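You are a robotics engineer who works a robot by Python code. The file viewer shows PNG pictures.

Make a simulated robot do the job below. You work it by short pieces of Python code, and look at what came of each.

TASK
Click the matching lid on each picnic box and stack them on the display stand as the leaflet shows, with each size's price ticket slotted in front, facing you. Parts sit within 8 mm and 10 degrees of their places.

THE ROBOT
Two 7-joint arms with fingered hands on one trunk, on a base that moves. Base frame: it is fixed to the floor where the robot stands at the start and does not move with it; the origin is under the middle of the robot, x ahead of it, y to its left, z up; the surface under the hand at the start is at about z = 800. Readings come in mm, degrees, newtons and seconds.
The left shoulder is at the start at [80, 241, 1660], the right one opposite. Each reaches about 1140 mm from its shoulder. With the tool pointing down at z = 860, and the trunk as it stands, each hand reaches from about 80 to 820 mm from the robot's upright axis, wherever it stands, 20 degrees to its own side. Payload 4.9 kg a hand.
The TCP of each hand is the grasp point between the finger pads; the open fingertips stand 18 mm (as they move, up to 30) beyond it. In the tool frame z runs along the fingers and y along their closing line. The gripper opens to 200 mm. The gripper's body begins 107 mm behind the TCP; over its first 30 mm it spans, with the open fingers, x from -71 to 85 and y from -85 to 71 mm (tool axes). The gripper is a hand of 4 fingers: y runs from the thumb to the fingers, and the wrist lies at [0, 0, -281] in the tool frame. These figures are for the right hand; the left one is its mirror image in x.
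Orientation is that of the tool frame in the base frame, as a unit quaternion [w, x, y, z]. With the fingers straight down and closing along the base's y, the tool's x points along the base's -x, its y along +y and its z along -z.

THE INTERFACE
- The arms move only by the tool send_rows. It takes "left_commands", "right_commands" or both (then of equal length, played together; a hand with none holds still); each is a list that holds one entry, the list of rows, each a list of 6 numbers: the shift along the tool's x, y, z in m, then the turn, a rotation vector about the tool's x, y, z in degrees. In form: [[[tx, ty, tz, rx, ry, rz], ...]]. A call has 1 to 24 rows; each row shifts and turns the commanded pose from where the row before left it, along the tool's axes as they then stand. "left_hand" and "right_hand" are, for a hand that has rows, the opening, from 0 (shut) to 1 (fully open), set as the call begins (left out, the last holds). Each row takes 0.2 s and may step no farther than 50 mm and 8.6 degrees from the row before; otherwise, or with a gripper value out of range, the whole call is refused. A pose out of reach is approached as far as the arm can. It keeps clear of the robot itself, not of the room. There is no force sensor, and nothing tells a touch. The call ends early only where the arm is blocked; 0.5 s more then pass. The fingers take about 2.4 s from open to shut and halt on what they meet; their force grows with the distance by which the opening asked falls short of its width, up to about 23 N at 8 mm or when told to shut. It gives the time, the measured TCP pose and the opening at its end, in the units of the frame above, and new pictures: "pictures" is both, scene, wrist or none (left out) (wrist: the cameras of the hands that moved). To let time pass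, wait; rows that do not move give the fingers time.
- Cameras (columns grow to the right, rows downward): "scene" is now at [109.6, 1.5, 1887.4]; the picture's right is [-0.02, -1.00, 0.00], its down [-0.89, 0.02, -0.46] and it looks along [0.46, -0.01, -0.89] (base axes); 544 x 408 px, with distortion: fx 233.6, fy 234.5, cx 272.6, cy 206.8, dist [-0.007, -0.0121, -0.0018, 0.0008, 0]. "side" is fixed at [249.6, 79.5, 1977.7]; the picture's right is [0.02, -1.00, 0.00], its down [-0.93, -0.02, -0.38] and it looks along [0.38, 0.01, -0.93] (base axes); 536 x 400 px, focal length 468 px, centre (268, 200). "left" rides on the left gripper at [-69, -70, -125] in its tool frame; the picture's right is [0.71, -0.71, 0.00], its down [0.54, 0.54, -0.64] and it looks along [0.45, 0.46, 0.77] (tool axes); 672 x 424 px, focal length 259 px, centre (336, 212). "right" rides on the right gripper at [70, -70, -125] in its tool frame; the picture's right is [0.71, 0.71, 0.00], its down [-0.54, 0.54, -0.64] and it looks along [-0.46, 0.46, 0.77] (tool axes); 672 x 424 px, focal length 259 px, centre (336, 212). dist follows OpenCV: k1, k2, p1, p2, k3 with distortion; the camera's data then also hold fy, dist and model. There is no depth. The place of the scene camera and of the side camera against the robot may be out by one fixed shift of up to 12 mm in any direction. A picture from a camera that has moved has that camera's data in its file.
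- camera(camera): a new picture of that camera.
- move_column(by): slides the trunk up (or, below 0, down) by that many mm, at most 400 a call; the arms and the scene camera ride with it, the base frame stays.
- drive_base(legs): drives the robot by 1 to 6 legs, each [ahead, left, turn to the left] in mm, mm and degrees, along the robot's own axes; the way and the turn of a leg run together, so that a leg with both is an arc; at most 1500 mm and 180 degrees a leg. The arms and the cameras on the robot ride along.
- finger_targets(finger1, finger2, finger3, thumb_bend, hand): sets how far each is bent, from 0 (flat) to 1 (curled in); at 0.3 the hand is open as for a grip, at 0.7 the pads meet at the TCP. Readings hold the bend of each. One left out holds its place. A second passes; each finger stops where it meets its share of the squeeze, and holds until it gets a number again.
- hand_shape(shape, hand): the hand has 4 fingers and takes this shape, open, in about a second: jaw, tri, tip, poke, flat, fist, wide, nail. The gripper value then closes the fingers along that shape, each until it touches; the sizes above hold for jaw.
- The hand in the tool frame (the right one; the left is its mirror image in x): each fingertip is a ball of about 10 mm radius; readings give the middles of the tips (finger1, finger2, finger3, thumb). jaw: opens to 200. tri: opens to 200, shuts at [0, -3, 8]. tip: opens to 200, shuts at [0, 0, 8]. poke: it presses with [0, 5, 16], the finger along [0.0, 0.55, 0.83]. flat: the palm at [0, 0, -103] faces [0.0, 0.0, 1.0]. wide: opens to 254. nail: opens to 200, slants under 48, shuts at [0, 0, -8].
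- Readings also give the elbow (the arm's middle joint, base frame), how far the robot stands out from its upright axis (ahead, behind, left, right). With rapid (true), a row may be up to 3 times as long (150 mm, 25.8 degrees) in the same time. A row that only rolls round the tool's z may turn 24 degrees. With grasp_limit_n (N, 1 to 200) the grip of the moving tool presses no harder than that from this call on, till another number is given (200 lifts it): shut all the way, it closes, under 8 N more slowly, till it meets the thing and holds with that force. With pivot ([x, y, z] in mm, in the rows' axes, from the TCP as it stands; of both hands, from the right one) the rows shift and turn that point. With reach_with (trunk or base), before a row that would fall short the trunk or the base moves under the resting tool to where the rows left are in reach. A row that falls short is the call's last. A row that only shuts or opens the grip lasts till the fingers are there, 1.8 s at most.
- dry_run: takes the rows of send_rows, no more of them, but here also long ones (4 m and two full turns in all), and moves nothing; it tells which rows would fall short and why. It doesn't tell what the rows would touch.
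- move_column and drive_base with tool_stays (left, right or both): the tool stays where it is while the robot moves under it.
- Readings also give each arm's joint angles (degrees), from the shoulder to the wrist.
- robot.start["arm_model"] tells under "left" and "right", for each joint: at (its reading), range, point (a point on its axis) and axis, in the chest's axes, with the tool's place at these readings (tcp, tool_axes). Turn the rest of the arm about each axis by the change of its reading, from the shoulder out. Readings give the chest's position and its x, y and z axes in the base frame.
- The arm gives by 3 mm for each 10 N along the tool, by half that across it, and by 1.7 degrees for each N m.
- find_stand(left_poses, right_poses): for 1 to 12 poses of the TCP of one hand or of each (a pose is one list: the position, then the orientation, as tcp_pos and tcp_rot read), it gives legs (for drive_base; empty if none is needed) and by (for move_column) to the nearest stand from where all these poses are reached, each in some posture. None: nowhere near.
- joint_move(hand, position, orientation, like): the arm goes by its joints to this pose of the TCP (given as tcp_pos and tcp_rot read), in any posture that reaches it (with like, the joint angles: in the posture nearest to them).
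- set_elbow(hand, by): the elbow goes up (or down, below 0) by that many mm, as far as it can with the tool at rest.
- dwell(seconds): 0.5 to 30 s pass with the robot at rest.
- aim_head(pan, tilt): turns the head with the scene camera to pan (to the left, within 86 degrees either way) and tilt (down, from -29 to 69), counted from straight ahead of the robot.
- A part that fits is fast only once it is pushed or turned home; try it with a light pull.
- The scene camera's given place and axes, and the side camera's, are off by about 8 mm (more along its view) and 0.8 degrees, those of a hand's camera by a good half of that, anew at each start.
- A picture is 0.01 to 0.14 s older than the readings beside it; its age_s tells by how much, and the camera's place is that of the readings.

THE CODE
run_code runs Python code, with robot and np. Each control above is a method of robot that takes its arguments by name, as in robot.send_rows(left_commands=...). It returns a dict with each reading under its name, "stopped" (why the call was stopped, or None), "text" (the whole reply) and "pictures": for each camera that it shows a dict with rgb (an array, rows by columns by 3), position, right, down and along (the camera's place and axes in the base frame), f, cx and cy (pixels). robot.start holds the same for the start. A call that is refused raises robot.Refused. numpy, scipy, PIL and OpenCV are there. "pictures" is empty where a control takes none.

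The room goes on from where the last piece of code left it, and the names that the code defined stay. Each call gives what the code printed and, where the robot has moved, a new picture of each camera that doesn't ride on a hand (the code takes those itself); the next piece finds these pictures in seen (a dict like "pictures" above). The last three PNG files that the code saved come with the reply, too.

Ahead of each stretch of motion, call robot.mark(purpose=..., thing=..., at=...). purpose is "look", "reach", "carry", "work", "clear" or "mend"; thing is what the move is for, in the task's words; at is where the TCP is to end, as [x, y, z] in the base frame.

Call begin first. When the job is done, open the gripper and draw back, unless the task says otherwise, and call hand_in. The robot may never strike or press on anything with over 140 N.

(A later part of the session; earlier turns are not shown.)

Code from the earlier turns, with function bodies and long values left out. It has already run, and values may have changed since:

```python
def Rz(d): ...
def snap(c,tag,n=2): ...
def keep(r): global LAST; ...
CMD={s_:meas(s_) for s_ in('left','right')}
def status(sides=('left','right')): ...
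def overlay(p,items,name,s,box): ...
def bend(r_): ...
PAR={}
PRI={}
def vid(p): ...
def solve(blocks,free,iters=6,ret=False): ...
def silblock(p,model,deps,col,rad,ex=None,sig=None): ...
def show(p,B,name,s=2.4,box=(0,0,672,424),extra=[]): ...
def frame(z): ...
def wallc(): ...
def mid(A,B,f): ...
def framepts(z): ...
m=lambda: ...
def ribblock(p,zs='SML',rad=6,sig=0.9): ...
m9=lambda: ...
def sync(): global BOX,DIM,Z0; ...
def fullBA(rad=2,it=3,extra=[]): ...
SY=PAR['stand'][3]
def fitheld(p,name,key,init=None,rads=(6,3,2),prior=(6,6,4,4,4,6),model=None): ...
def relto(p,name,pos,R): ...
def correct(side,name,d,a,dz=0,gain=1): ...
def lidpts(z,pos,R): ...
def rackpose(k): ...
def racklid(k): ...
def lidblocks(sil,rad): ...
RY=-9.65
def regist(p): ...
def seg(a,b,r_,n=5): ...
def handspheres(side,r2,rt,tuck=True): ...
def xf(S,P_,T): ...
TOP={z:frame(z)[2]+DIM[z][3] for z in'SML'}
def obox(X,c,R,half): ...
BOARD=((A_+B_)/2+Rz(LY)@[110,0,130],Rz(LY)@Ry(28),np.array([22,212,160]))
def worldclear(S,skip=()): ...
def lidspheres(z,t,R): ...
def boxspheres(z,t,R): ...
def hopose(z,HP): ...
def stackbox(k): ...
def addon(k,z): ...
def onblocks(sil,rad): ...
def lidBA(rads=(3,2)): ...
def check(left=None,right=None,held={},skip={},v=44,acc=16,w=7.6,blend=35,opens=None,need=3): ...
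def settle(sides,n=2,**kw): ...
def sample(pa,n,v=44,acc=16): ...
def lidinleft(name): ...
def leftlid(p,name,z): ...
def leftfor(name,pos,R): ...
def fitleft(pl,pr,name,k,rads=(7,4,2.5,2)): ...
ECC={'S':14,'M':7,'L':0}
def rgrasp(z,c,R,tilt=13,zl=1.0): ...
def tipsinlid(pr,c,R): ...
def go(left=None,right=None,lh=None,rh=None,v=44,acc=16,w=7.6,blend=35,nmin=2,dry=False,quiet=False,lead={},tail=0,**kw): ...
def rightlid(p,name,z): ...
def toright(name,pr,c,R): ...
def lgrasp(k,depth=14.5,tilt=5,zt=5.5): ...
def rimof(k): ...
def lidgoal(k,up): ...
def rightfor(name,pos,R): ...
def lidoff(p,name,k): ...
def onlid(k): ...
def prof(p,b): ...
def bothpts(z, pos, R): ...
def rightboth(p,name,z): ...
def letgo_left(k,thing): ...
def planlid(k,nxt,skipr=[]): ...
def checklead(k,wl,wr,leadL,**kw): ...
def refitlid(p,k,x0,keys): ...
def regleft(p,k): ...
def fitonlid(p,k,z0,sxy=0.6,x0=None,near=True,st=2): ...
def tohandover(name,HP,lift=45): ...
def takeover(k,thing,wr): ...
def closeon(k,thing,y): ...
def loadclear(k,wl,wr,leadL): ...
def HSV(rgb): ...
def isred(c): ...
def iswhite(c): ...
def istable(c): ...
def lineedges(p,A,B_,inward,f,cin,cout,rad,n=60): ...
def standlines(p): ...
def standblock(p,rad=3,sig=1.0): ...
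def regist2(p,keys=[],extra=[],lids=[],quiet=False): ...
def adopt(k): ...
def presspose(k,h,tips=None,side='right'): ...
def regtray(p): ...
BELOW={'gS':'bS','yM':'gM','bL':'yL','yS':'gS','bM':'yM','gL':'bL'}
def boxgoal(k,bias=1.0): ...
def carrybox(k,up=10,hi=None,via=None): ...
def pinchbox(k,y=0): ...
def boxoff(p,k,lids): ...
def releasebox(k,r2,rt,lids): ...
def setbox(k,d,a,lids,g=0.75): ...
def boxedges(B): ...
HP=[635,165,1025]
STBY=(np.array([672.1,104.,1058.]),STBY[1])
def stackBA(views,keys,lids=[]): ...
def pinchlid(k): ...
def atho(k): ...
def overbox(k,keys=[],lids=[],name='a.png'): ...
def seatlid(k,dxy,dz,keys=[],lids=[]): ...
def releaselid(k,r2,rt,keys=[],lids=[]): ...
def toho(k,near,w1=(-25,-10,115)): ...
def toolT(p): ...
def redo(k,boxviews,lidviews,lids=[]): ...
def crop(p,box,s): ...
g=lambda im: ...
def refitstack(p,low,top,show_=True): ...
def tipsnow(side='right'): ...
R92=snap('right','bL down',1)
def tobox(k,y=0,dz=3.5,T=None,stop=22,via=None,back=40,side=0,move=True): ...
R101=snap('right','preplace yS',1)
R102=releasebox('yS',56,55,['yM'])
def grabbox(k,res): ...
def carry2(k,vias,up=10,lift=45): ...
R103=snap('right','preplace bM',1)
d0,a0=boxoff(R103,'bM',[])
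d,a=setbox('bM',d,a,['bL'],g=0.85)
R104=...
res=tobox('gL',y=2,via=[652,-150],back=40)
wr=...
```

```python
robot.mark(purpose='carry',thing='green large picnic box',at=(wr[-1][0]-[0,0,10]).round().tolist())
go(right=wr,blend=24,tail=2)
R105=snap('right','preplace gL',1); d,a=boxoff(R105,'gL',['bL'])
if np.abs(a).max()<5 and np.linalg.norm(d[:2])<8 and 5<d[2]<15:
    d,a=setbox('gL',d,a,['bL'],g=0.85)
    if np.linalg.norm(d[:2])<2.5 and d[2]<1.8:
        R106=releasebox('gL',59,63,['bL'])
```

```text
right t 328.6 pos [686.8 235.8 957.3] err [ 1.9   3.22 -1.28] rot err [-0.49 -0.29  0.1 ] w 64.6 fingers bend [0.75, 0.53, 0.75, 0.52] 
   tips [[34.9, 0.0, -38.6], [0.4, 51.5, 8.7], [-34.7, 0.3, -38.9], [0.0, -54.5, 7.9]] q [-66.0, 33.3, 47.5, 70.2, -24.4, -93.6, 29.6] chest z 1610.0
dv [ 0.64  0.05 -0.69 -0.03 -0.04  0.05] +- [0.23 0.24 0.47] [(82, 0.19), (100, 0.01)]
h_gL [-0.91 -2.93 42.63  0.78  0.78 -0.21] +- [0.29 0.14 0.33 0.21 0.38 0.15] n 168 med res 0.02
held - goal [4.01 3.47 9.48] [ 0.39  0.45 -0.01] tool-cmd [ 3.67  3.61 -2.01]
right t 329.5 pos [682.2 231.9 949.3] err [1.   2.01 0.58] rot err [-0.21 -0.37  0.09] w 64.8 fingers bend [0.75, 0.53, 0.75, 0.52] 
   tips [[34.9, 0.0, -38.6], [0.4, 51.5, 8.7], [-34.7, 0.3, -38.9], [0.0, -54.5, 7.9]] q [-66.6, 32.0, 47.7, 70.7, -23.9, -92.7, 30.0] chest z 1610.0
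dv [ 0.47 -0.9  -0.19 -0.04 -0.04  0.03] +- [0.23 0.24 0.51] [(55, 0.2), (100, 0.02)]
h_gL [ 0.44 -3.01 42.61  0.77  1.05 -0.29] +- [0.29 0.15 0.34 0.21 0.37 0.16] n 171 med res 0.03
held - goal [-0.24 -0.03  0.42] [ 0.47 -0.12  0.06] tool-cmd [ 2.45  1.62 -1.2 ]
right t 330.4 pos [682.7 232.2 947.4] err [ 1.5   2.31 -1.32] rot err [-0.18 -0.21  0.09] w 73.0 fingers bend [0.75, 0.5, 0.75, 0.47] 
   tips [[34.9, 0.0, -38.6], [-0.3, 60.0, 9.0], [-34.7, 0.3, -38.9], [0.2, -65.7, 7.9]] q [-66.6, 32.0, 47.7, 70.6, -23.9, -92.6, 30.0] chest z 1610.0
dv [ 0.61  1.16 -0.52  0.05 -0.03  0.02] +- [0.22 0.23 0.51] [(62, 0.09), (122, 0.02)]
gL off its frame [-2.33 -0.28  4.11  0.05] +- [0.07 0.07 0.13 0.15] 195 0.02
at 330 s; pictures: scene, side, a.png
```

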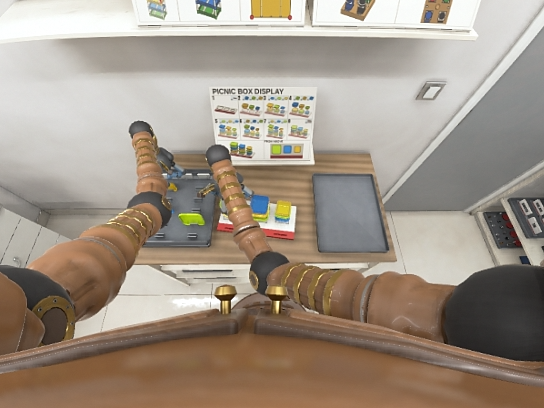

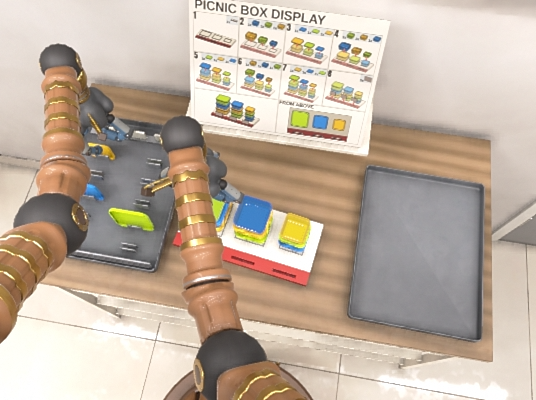

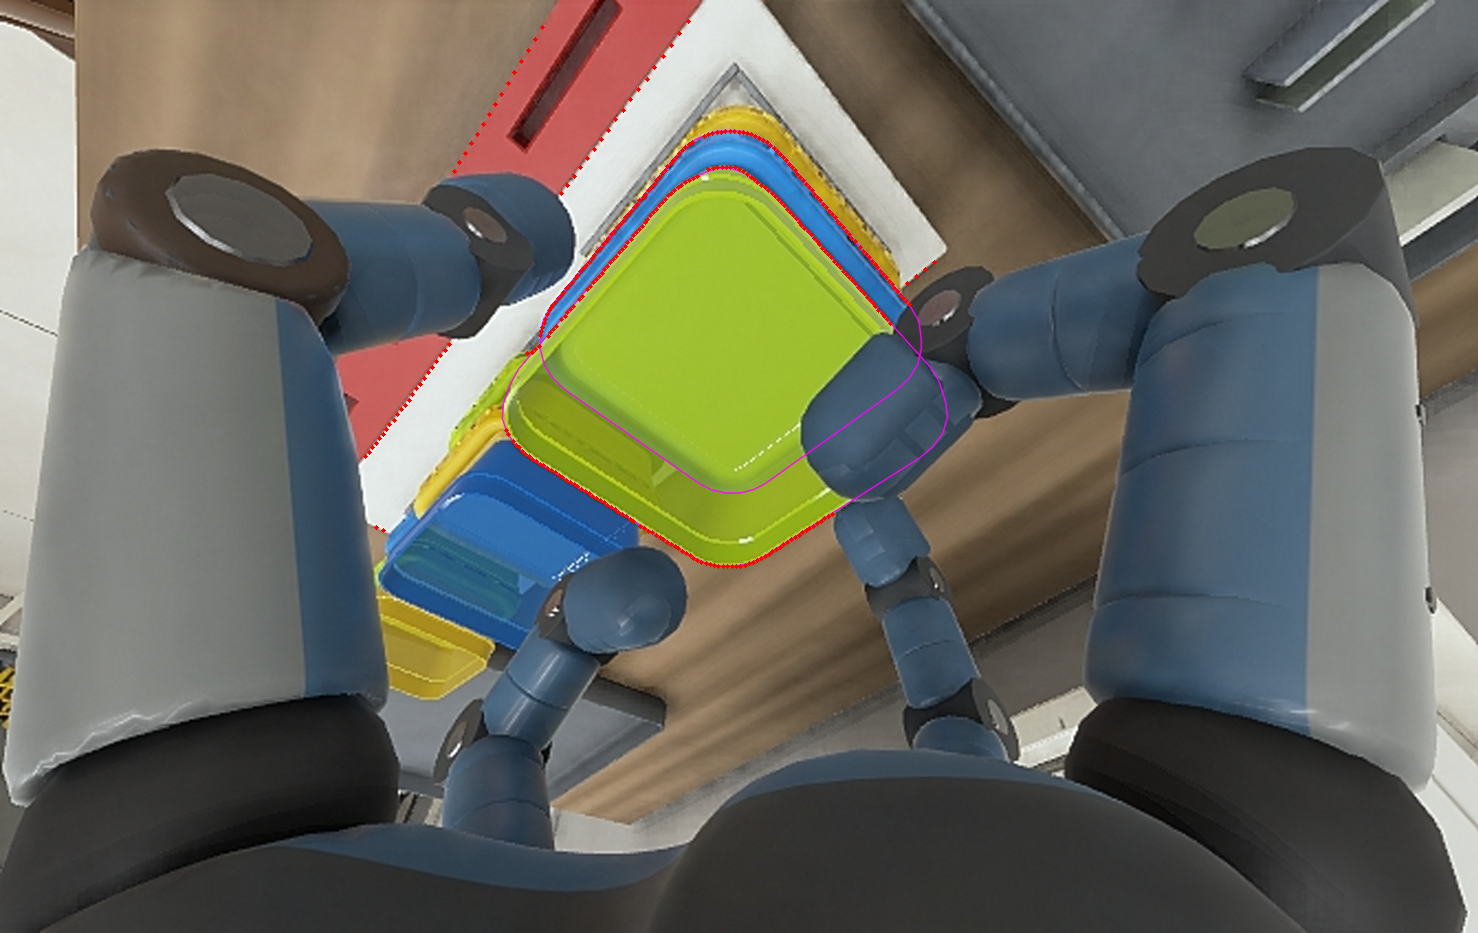

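```python
print(TOP,HP,STBY,ECC)
HP=[635,165,1068]; STBY=(np.array([672.1,104.,1101.]),STBY[1])
Pg,Tg=lgrasp('yS'); p0,T0=CMD['right']
wl=[(Pg+[-3,0.3,-0.5],Tg)]; wr=[(p0+[0,0,50],T0),STBY]
print(check(left=wl,right=wr,skip={'right':['L'],'left':['lid_yS']},blend=25), go(left=wl,right=wr,blend=25,dry=True))
S=xf(handspheres('right',35,63),*STBY); print(worldclear(S), (obox(S[:,:3],*BOARD)-S[:,3]).min())
```

```text
{'S': np.float64(921.3219754258291), 'M': np.float64(933.554640056077), 'L': np.float64(944.9805730063733)} [635, 165, 1025] (array([ 672.1,  104. , 1058. ]), array([[-0.34,  0.94,  0.  ],
       [ 0.94,  0.34,  0.  ],
       [ 0.  ,  0.  , -1.  ]])) {'S': 14, 'M': 7, 'L': 0}
8 rows {'left': (29.8, 'k1', 8), 'right': (40.7, 'stackM', 0.5), 'hands': (140.8, '((92), (57))', 1)}
8 rows: in reach
True True
(148.8, 'stackL') 158.52356020011572
at 330 s; pictures: scene, side
```

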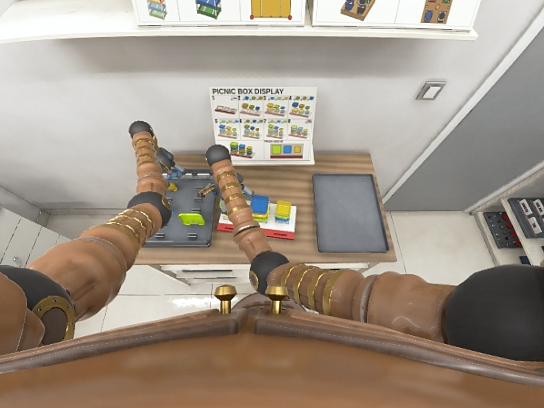

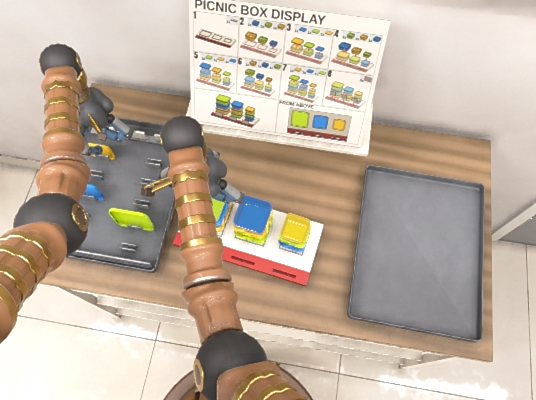

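```python
L83=snap('left','pre yS',1); B,e=regleft(L83,'yS')
robot.mark(purpose='reach',thing='yellow small lid',at=wl[-1][0].round().tolist())
go(left=wl,right=wr,blend=25,lead={'right':[(p0+[0,0,10],T0)]},tail=1)
keep(robot.finger_targets(finger2=bend(35),hand='right')); status(['right'])
L84=snap('left','at yS',1); B,e=regleft(L84,'yS'); show(L84,B,'a.png',2)
R107=snap('right','standby3',1); B=regist2(R107,[]); OB=onblocks([(R107,k) for k in('yS','bM','gL')],2.5); show(R107,B+OB,'b.png',2.2)
```

```text
dv [ 1.   -0.18 -0.13 -0.01 -0.08 -0.08] [(83, 0.21), (46, 0.25)] tool-cmd [ 2.55 -2.32  1.72] tips in lid [array([-52.05, -19.45,  26.93]), array([-58.45, -19.1 , -17.05])]
left t 333.3 pos [859.3 522.9 865.3] err [-0.5  -4.2   0.97] rot err [ 0.2  -0.13 -0.35] w 46.3 fingers bend [0.75, 0.66, 0.75, 0.63] 
   tips [[-34.7, -0.3, -37.7], [0.1, 20.8, 8.2], [34.2, -0.2, -39.1], [0.3, -23.6, 6.2]] q [13.0, 38.8, 16.6, 38.4, -12.9, -80.4, -23.4] chest z 1611.4
right t 333.3 pos [ 673.5  104.8 1101.1] err [1.4 0.8 0.1] rot err [-0.42 -0.4   0.04] w 72.2 fingers bend [0.75, 0.5, 0.75, 0.48] 
   tips [[34.9, 0.0, -38.6], [0.0, 59.9, 8.9], [-34.7, 0.3, -38.9], [0.3, -65.3, 7.3]] q [-63.2, 29.9, 48.7, 97.5, -24.9, -115.4, -22.7] chest z 1611.4
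right t 334.4 pos [ 673.7  104.6 1101. ] err [1.6 0.6 0. ] rot err [-0.42 -0.4   0.04] w 72.1 fingers bend [0.75, 0.59, 0.75, 0.48] 
   tips [[34.9, 0.0, -38.6], [-0.3, 37.6, 9.4], [-34.7, 0.3, -38.9], [0.3, -65.3, 7.3]] q [-63.2, 29.9, 48.7, 97.5, -24.9, -115.4, -22.7] chest z 1611.4
dv [-0.42  0.74  0.33  0.05 -0.01 -0.11] [(107, 0.22), (78, 0.22)] tool-cmd [ 1.53 -1.72  3.57] tips in lid [array([-17.4 , -18.72,  25.21]), array([-23.86, -18.36, -18.76])]
dv [-0.18 -0.04 -0.02 -0.01  0.02 -0.  ] +- [0.47 0.51 0.65] [(28, 0.08)]
at 334 s; pictures: scene, side, a.png, b.png
```

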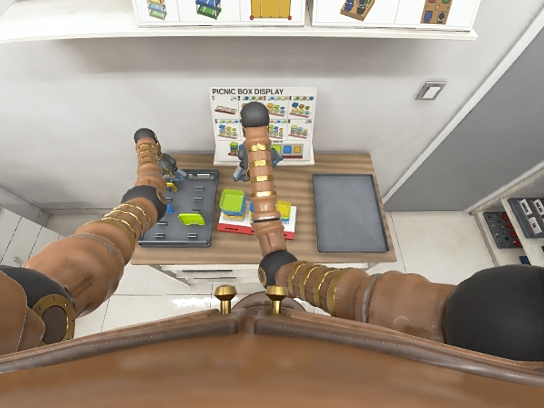

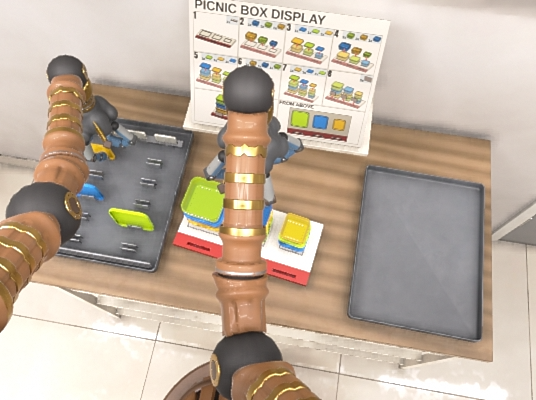

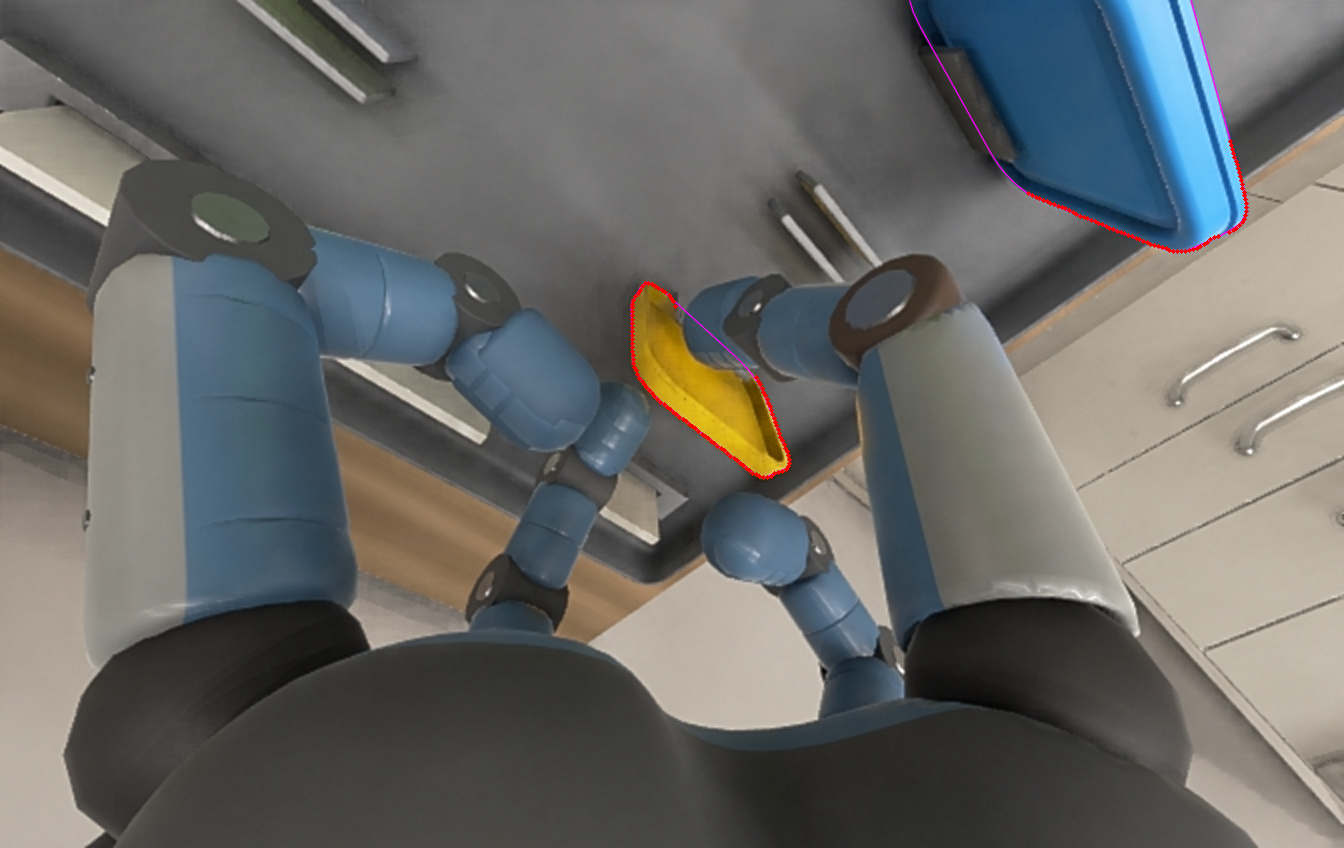

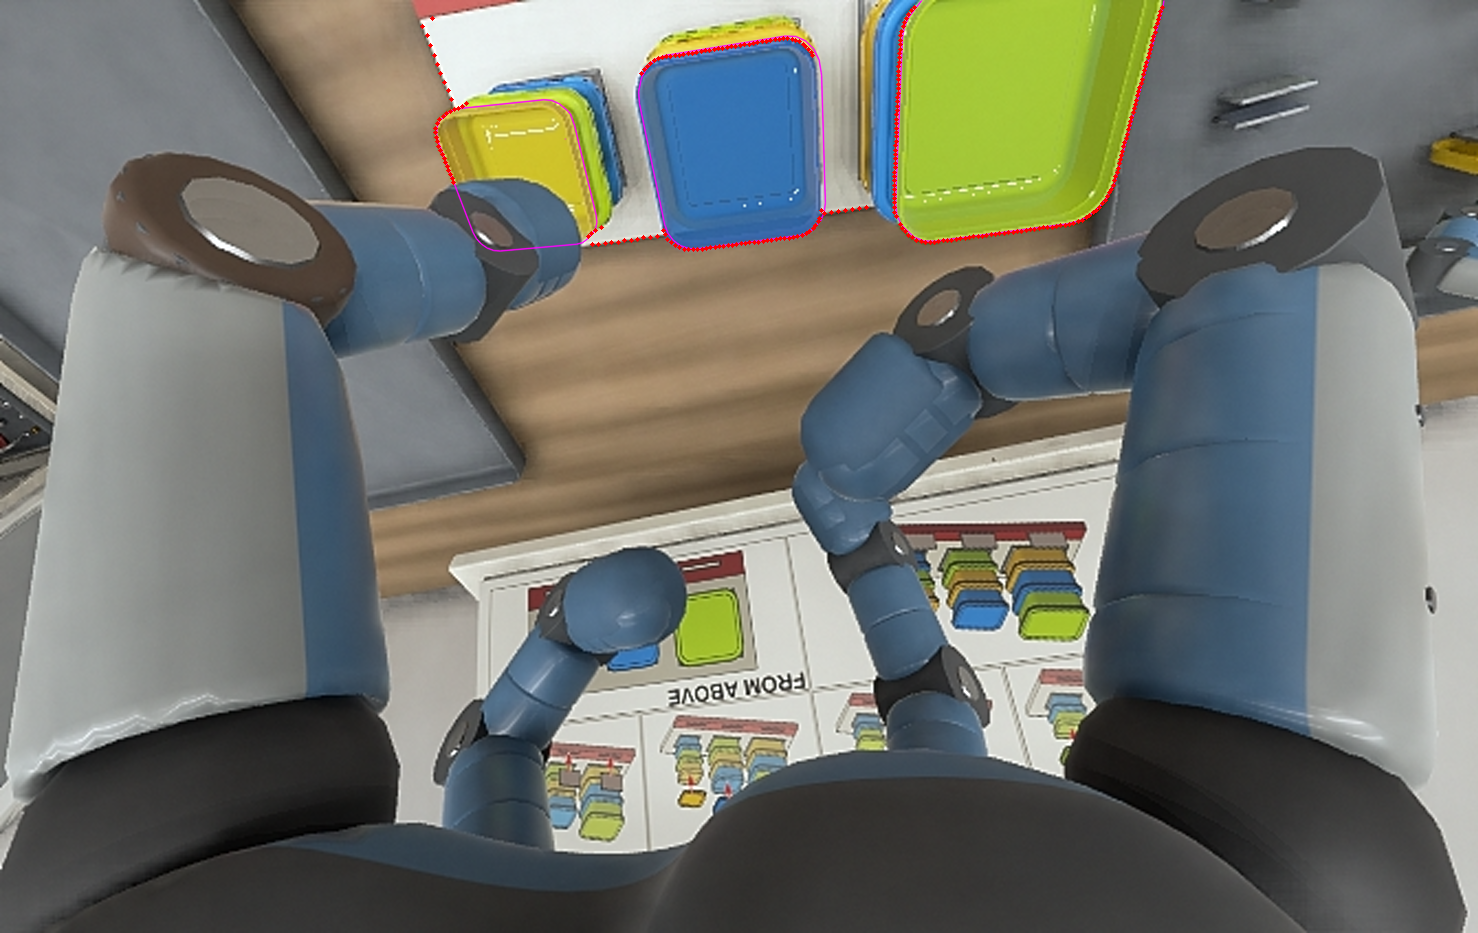

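```python
ok=pinchlid('yS'); print(ok)
def stackBA2(views,keys,lids=[]):
    lk=list(dict.fromkeys(k for _,k in lids))
    for k in lk: PRI['ol_'+k]=(PAR['ol_'+k].copy(),np.array([1.5,1.5,.2,.7,.05,.05]))
    for rad in(2.5,1.8):
        B=onblocks(views,rad); vs=[]
        for p,_ in views+lids:
            if not any(p is v for v in vs): vs.append(p)
        B+=[b for p in vs for b in[standblock(p,rad+1)]+[silblock(p,lambda k=k:onlid(k),['ol_'+k],k[0],rad) for q,k in lids if q is p] if b]
        sd=solve(B,['on_'+k for k in keys]+['ol_'+k for k in lk]+[vid(p) for p in vs],4)
    for k in lk: adopt(k)
    for k in keys: print(k,'off its frame',PAR['on_'+k]-np.r_[frame(k[1])[:2],rimof(BELOW[k])[0][2],SY],sd['on_'+k])
    return B
B=stackBA2([(R102,'yS'),(R103,'yS'),(R104,'yS'),(R107,'yS'),(R104,'bM'),(R105,'bM'),(R106,'bM'),(R107,'bM'),(R106,'gL'),(R107,'gL')],['yS','bM','gL'],[(R102,'yM'),(R101,'yM'),(R103,'bL'),(R104,'bL'),(R105,'bL'),(R106,'bL'),(R92,'bL'),(R102,'bS'),(R104,'yM')])
overlay(R107,[('hull',stackbox(k)) for k in('yS','bM')],'a.png',6,(185,10,390,130))
overlay(R104,[('hull',stackbox(k)) for k in('yS','bM')],'b.png',5,(180,90,440,300))
```

```text
left t 335.7 pos [860.9 523.9 865.9] err [ 1.1  -3.2   1.57] rot err [ 0.2  -0.13 -0.35] w 42.5 fingers bend [0.75, 0.72, 0.75, 0.68] 
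   tips [[-34.7, -0.3, -37.7], [0.2, 4.1, 4.7], [34.2, -0.2, -39.1], [0.9, -12.2, 5.6]] q [13.0, 38.8, 16.6, 38.4, -12.9, -80.3, -23.4] chest z 1611.4
l_yS [18.48 -4.85 26.22 -6.94 -1.   -0.28] +- [0.34 0.27 0.58 0.25 0.6  0.21] n 100 med res 0.03
True
yM off its frame by [-1.28  0.62 40.03  0.17]
bL off its frame by [-0.63 -2.07 43.99 -0.09]
bS off its frame by [ 1.55  1.48  0.06 -1.48]
yS off its frame [-0.24  2.11  3.47 -2.39] [0.16 0.28 0.23 0.37]
bM off its frame [-1.38 -0.13  3.81 -0.46] [0.11 0.18 0.18 0.17]
gL off its frame [-2.55 -1.02  4.14  0.07] [0.13 0.17 0.23 0.13]
at 336 s; pictures: scene, side, c.png, a.png, b.png
```

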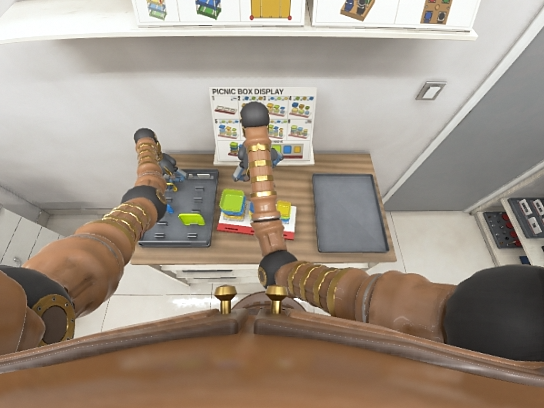

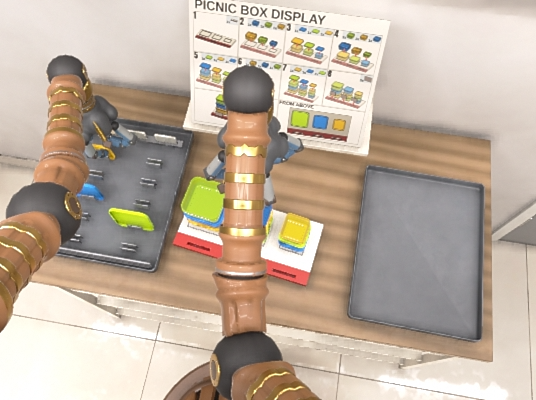

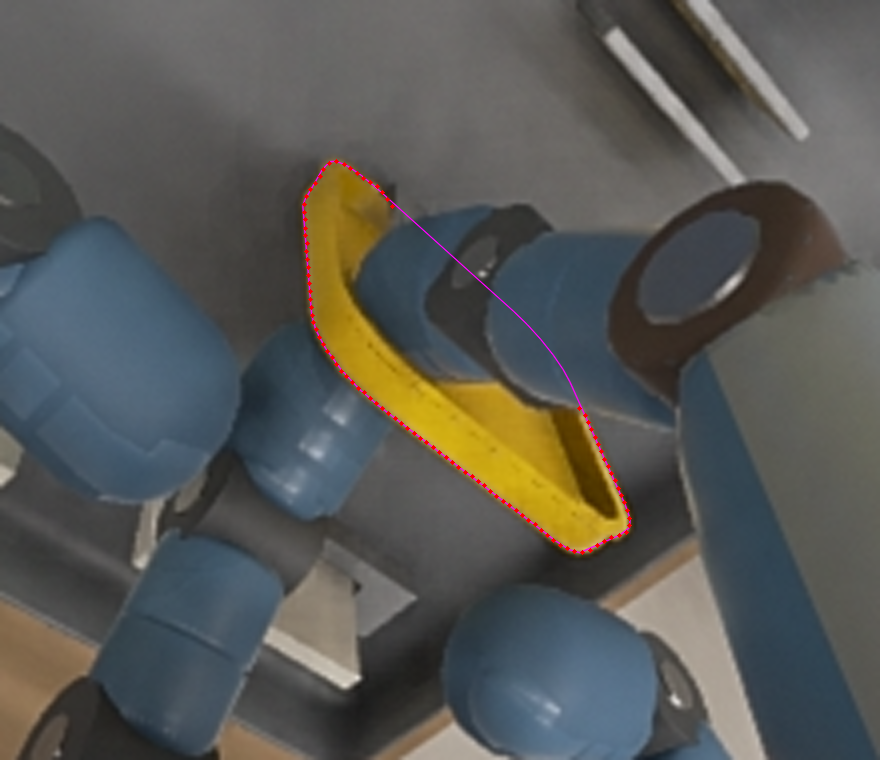

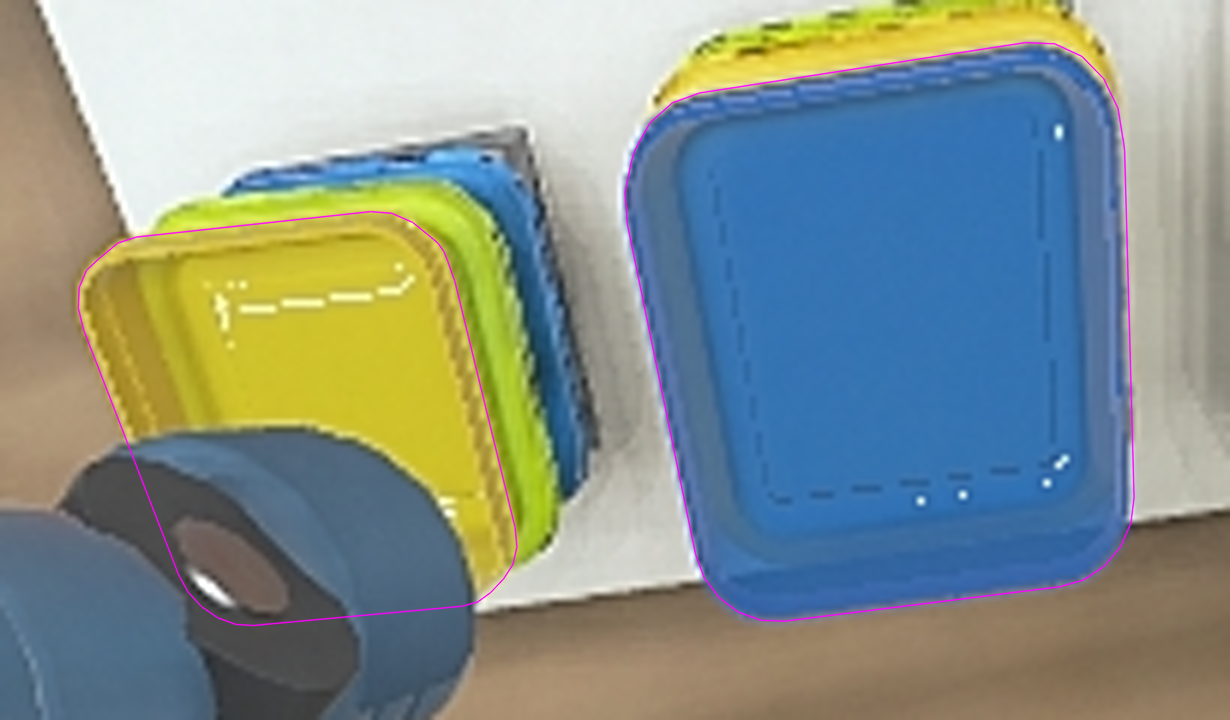

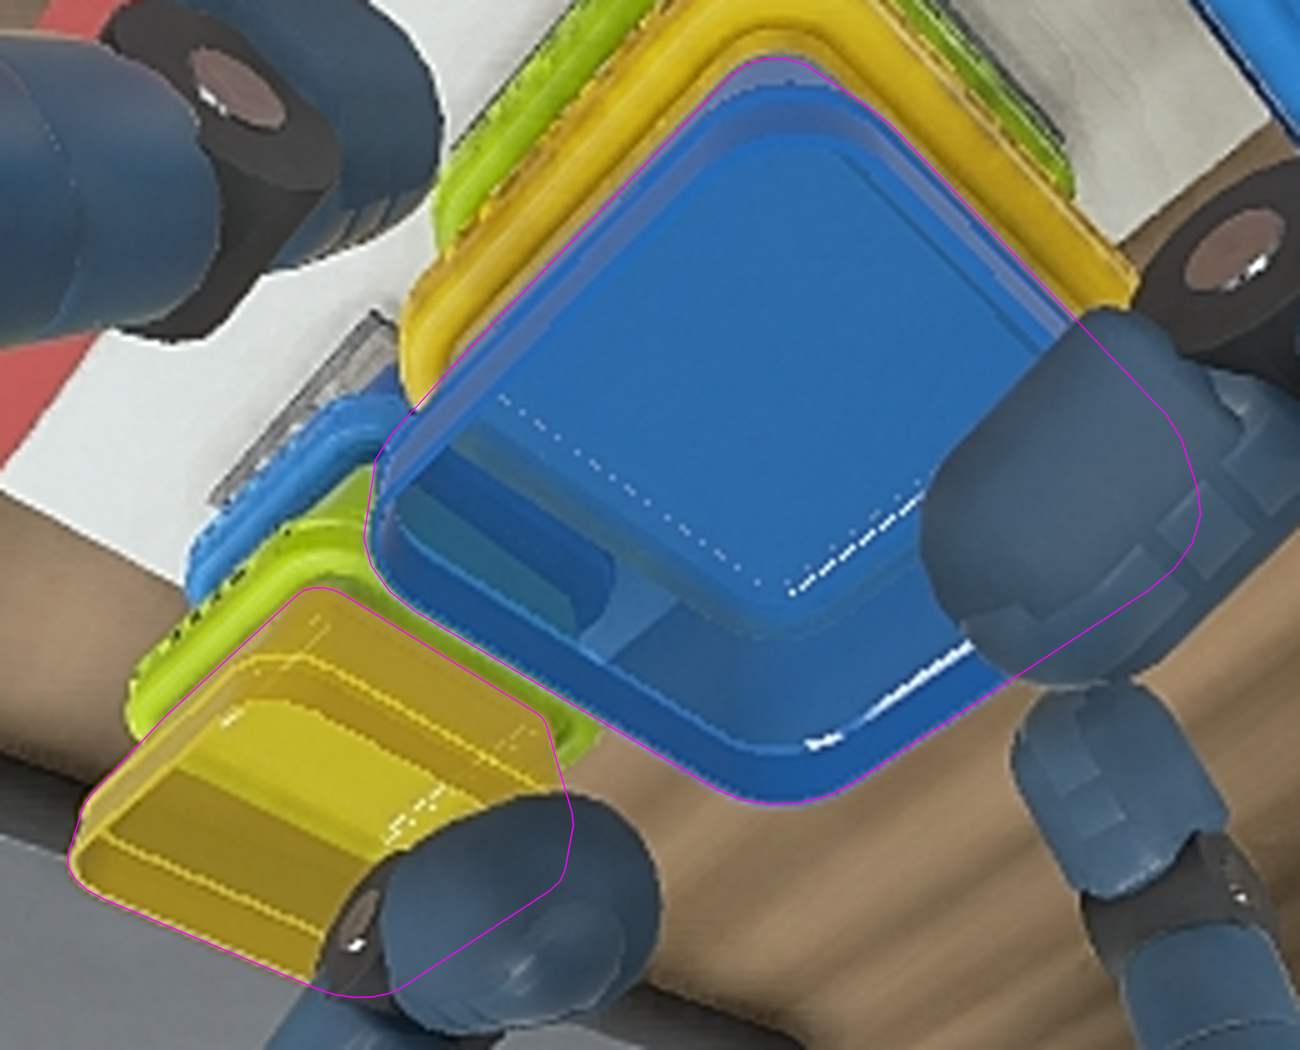

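```python
wl=tohandover('l_yS',HP,lift=34); p0,T0=CMD['left']; wl[1]=(p0+[-50,-5,100],mid(T0,wl[-1][1],0.1)); t,Ro=lidinleft('l_yS')
ldL=[(p0+[0,0,12],T0),(p0+[0,0,30],T0)]
ok=check(left=wl,held={'left':lidspheres('S',t,Ro)},blend=25,need=8) and go(left=wl[1:],blend=25,dry=True,lead={'left':ldL}); print(ok,[w[0] for w in wl])
if ok:
    robot.mark(purpose='carry',thing='yellow small lid',at=wl[-1][0].round().tolist())
    go(left=wl[1:],blend=25,tail=1,lead={'left':ldL})
    ok,wr=atho('yS'); print(ok)
```

```text
18 rows {'left': (45.4, 'k1', 0.5), 'hands': (35.0, '((12), (57))', 18), 'left load': (29.4, 'table', 1.5)}
19 rows: in reach
True [array([859.8 , 527.1 , 898.33]), array([809.8 , 522.1 , 964.33]), array([ 588.68,  233.98, 1082.28]), array([ 608.39,  182.66, 1075.87])]
left t 340.6 pos [ 607.2  181.4 1077.1] err [-1.19 -1.26  1.23] rot err [ 0.27 -0.34 -0.07] w 41.7 fingers bend [0.75, 0.72, 0.75, 0.68] 
   tips [[-34.7, -0.3, -37.7], [-0.1, 5.9, 5.1], [34.2, -0.2, -39.1], [0.3, -11.7, 5.2]] q [0.9, -16.7, 11.4, 100.3, 93.6, -71.6, -96.7] chest z 1609.7
l_yS [18.58 -5.5  27.21  0.19 -0.96 -0.14] +- [0.57 0.63 0.78 0.25 0.24 0.29] [(95, np.float64(0.23)), (156, np.float64(0.21))] [-0.22  0.32 -0.05 -0.   -0.    0.  ] [ 0.22 -0.32  0.08 -0.02 -0.01 -0.  ]
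[ 635.99  163.11 1069.48] [ 2.    0.31 -0.23] right tool-cmd [2.25 0.33 0.18]
5 rows {'right': (117.1, 'stackL', 5), 'hands': (9.7, '((10), (52))', 5)}
5 rows {'right': (117.2, 'stackL', 5), 'hands': (9.7, '((10), (52))', 5)}
True
at 341 s; pictures: scene, side, a.png, b.png
```

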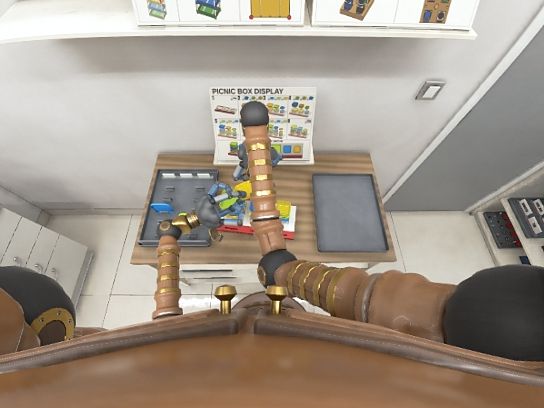

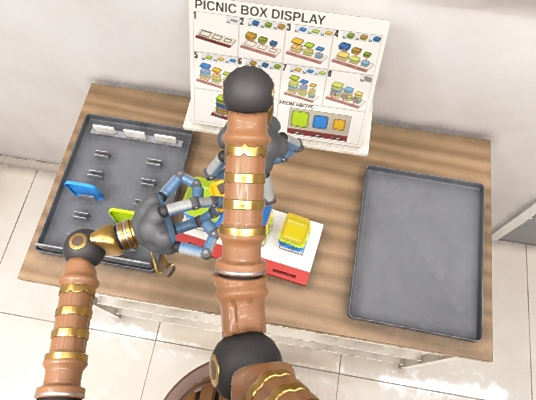

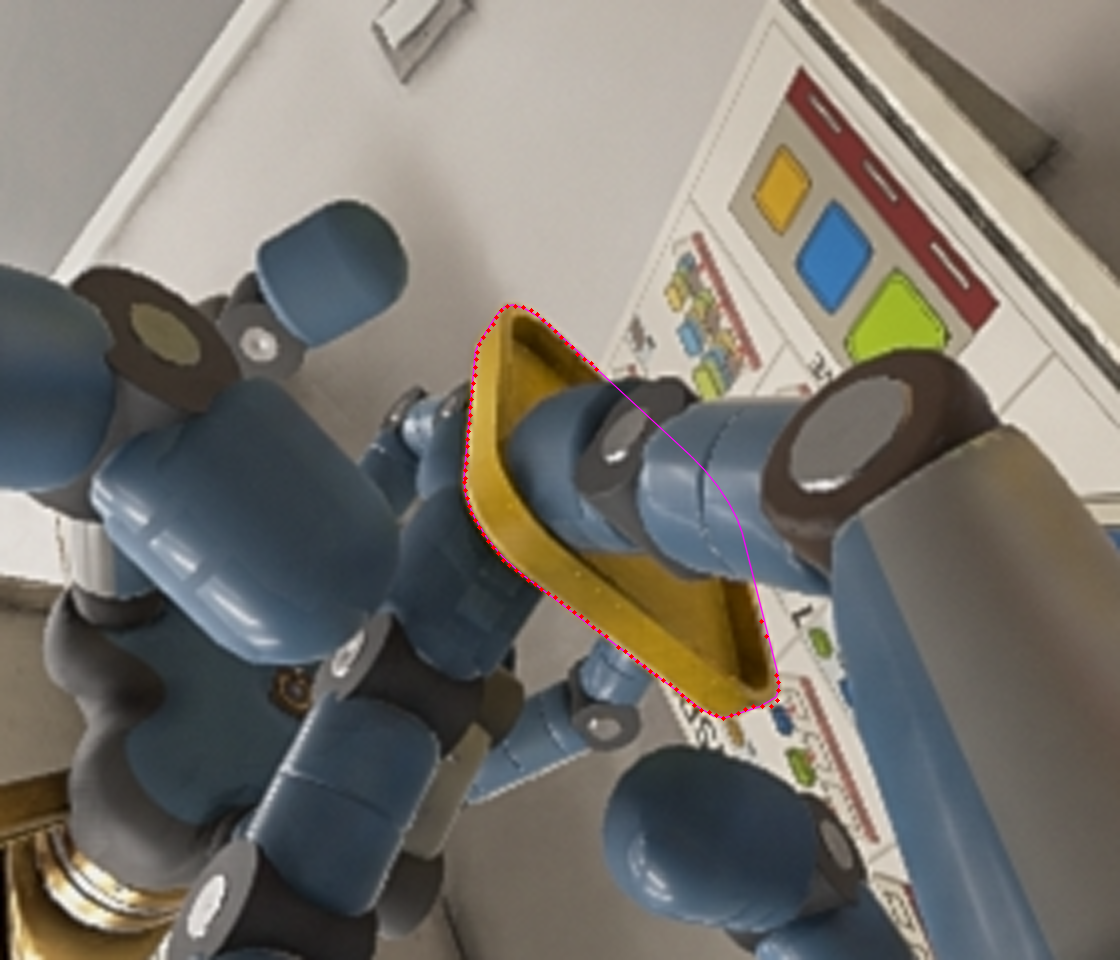

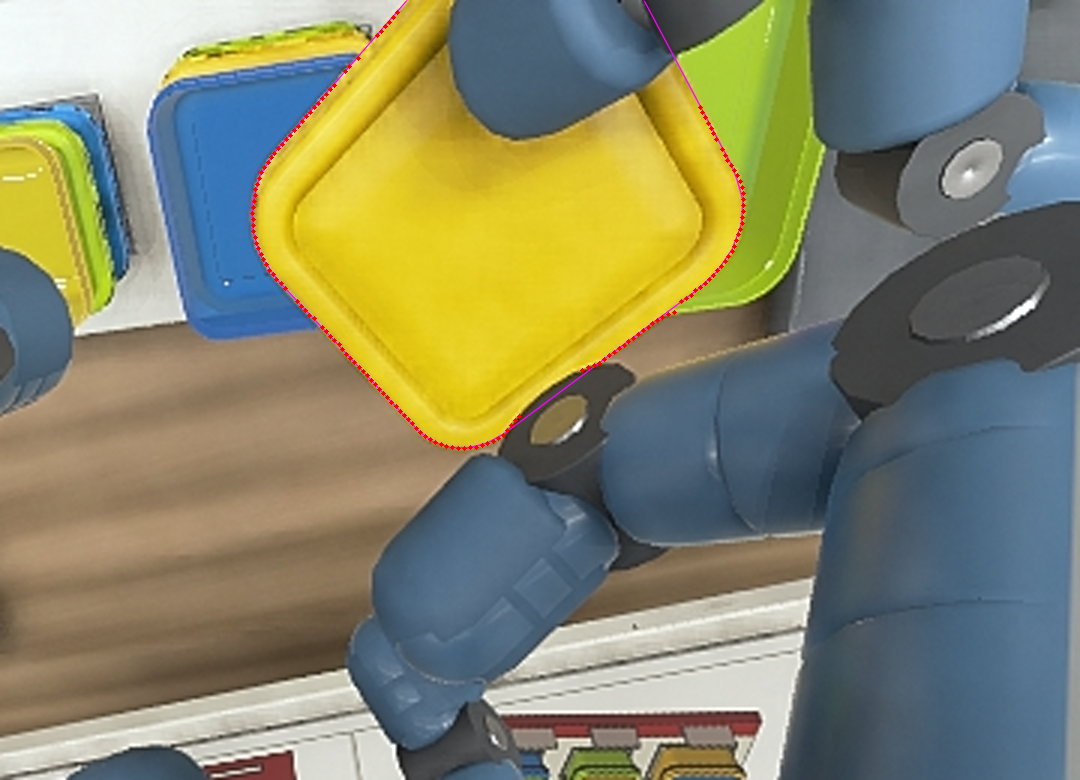

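```python
ok=takeover('yS','yellow small lid',wr)
if ok:
    Pp,Tp,leadL,wl=planlid('yS','bM'); pr_,Tr=CMD['right']; Pg,Tg=lgrasp('bM')
    wl[-1]=(Pg+Rz(RY)@[-3,0,0]+[0,0,36],Tg)
    wr=[(pr_+[0,-60,-12],mid(Tr,Tp,0.3)),(Pp+[0,0,40],Tp),(Pp,Tp)]
    ok=checklead('yS',wl,wr,leadL,need=1.5) and loadclear('yS',wl,wr,leadL)>2; print(ok)
```

```text
right t 342.2 pos [ 648.4  167.2 1081.4] err [-0.72  2.19  1.3 ] rot err [-0.21 -0.4   0.27] w 71.8 fingers bend [0.75, 0.6, 0.75, 0.48] 
   tips [[34.9, 0.0, -38.6], [0.8, 34.4, 8.4], [-34.7, 0.3, -38.9], [0.3, -65.3, 7.3]] q [-72.4, 36.3, 66.9, 95.4, -20.8, -114.3, -26.5] chest z 1610.4
l_yS [18.27 -5.85 26.18  0.01 -0.91 -0.25] +- [0.59 0.71 0.89 0.26 0.28 0.34] [(89, np.float64(0.21)), (122, np.float64(0.05))] [-0.16  0.31 -0.22  0.    0.    0.  ] [ 0.15 -0.3   0.22 -0.02 -0.01  0.  ]
lid in right [ -0.28 -14.76  12.45] [  0.34 -12.66   0.15] tips in lid [array([-0.26, 49.13,  4.49]), array([  0.66, -50.57,   4.85])]
right t 343.4 pos [ 648.1  166.8 1081.5] err [-1.02  1.79  1.4 ] rot err [-0.31 -0.33  0.28] w 65.1 fingers bend [0.75, 0.61, 0.75, 0.52] 
   tips [[34.9, 0.0, -38.6], [-0.2, 29.4, 12.0], [-34.7, 0.3, -38.9], [0.2, -55.4, 8.0]] q [-72.4, 36.3, 66.9, 95.4, -20.9, -114.4, -26.5] chest z 1610.4
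l_yS [18.57 -6.83 25.7   1.51 -0.04 -1.87] +- [0.63 0.65 0.9  0.29 0.29 0.27] [(82, np.float64(0.23)), (101, np.float64(0.19))] [-0.06  0.27 -0.33  0.    0.01  0.01] [ 0.06 -0.26  0.32 -0.01 -0.01 -0.  ]
lid in right [ -0.11 -13.38  14.1 ] [  2.02 -11.15  -0.56] tips in lid [array([ 1.06, 42.68,  3.5 ]), array([  0.32, -42.21,   4.61])]
half width 42.442413335862476 want 42.43539972721544
NOT RELEASING
at 343 s; pictures: scene, side, a.png, b.png
```

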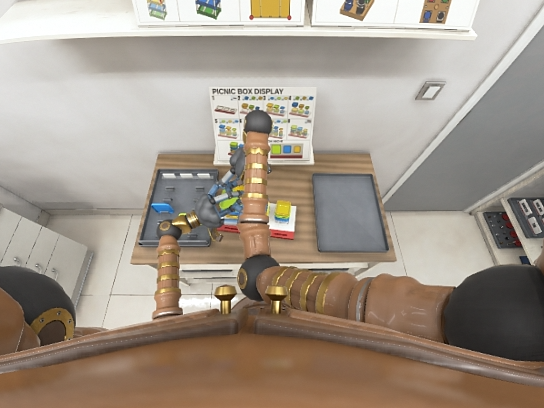

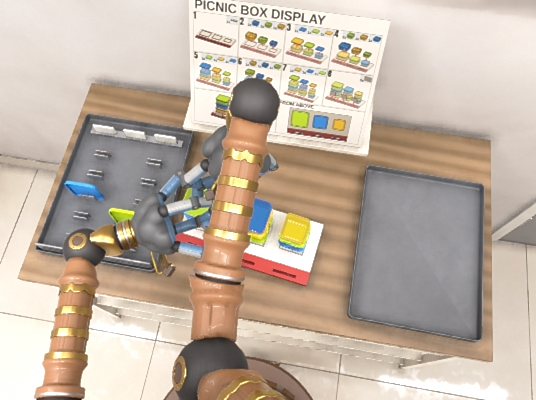

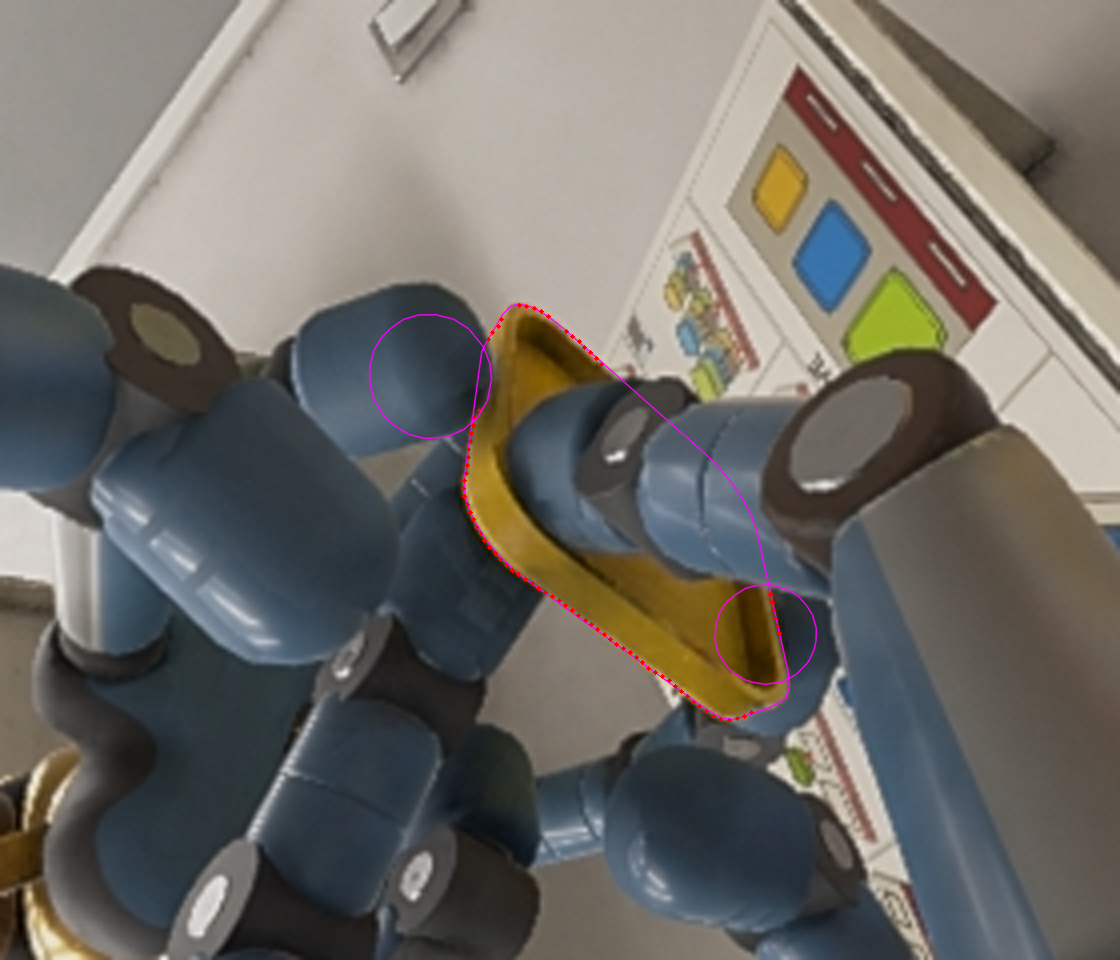

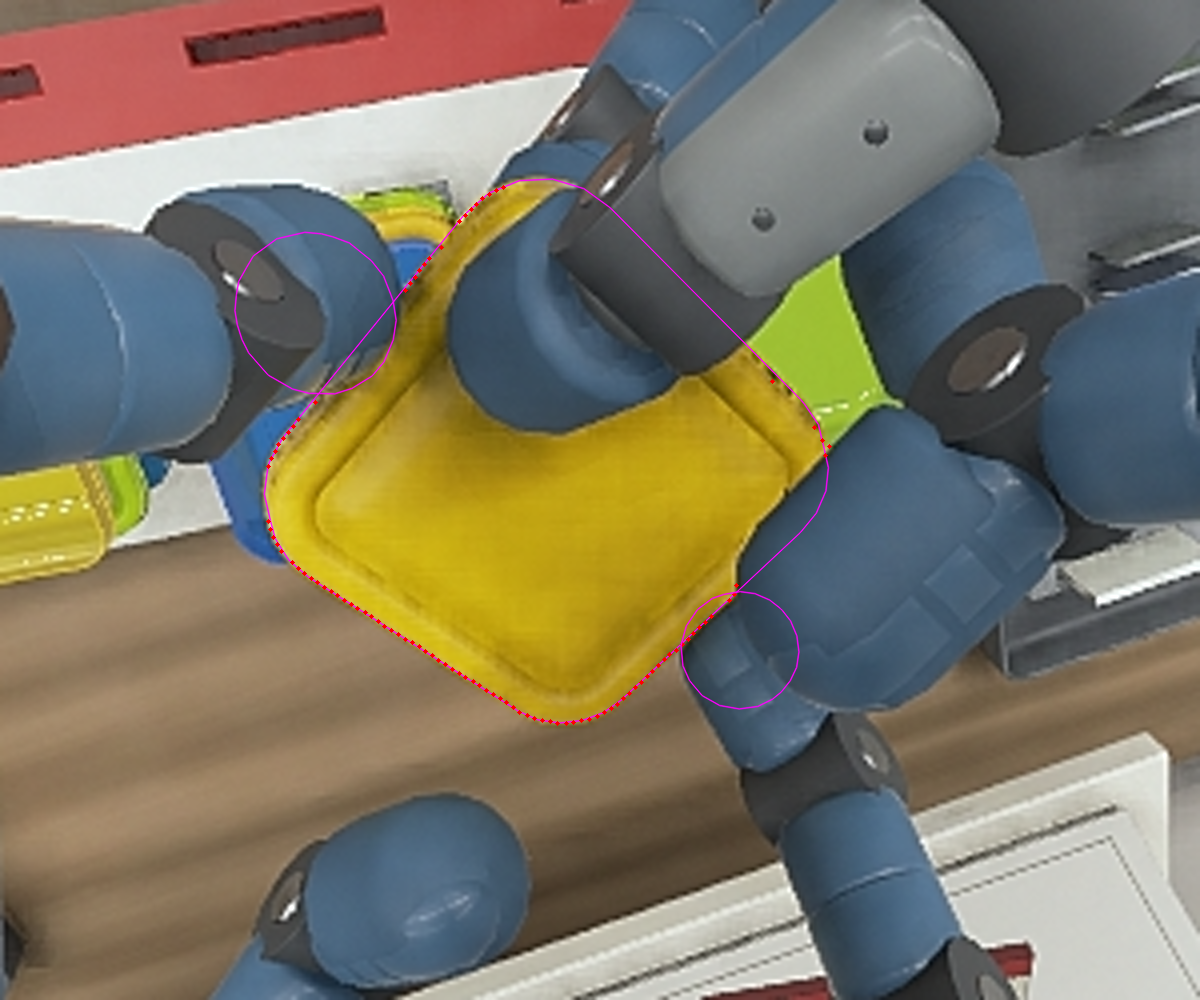

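```python
letgo_left('yS','yellow small lid')
Pp,Tp,leadL,wl=planlid('yS','bM'); pr_,Tr=CMD['right']; Pg,Tg=lgrasp('bM')
wl[-1]=(Pg+Rz(RY)@[-3,0,0]+[0,0,36],Tg)
wr=[(pr_+[0,-60,-12],mid(Tr,Tp,0.3)),(Pp+[0,0,40],Tp),(Pp,Tp)]
ok=checklead('yS',wl,wr,leadL,need=1.5) and loadclear('yS',wl,wr,leadL)>2; print(ok)
```

```text
left t 344.5 pos [ 607.1  181.5 1077. ] err [-1.29 -1.16  1.13] rot err [ 0.25 -0.26 -0.15] w 46.5 fingers bend [0.75, 0.67, 0.75, 0.63] 
   tips [[-34.7, -0.3, -37.7], [-0.5, 18.5, 7.6], [34.2, -0.2, -39.1], [-0.2, -25.1, 6.4]] q [0.8, -16.7, 11.4, 100.2, 93.6, -71.5, -96.7] chest z 1610.4
right t 344.5 pos [ 648.4  166.9 1081.4] err [-0.72  1.89  1.3 ] rot err [-0.21 -0.4   0.27] w 64.0 fingers bend [0.75, 0.61, 0.75, 0.52] 
   tips [[34.9, 0.0, -38.6], [-1.3, 29.6, 12.4], [-34.7, 0.3, -38.9], [0.3, -53.9, 6.8]] q [-72.4, 36.3, 66.9, 95.4, -20.8, -114.3, -26.5] chest z 1610.4
l_yS [20.16 -6.67 26.11  0.61 -0.17 -3.23] +- [0.62 0.64 0.89 0.31 0.29 0.25] [(86, np.float64(0.22)), (96, np.float64(0.18))] [-0.03  0.29 -0.32  0.    0.02  0.  ] [ 0.05 -0.29  0.32 -0.02 -0.01  0.  ]
lid in right [ -0.47 -12.61  13.86] [  3.42 -12.06  -0.24] tips in lid [array([ 1.56, 42.05,  3.73]), array([  0.29, -41.63,   4.63])]
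r_yS [ -0.47 -12.61  13.86   3.42 -12.06  -0.24]
left tips in lid [array([-18.7 , -22.1 ,  23.77]), array([-19.45, -19.35, -19.75])]
18 rows {'left': (13.0, 'lid_bM', 18), 'right': (7.4, 'stackS', 18), 'hands': (10.2, '((9), (52))', 0.5), 'right load': (7.0, 'stackS', 18)}
19 rows: in reach
lid to left hand [  7.  36.  71. 100. 131. 162. 191. 215. 239. 260. 281. 304. 328. 353. 377. 393. 399. 402.]
True
at 345 s; pictures: scene, side, a.png, b.png
```

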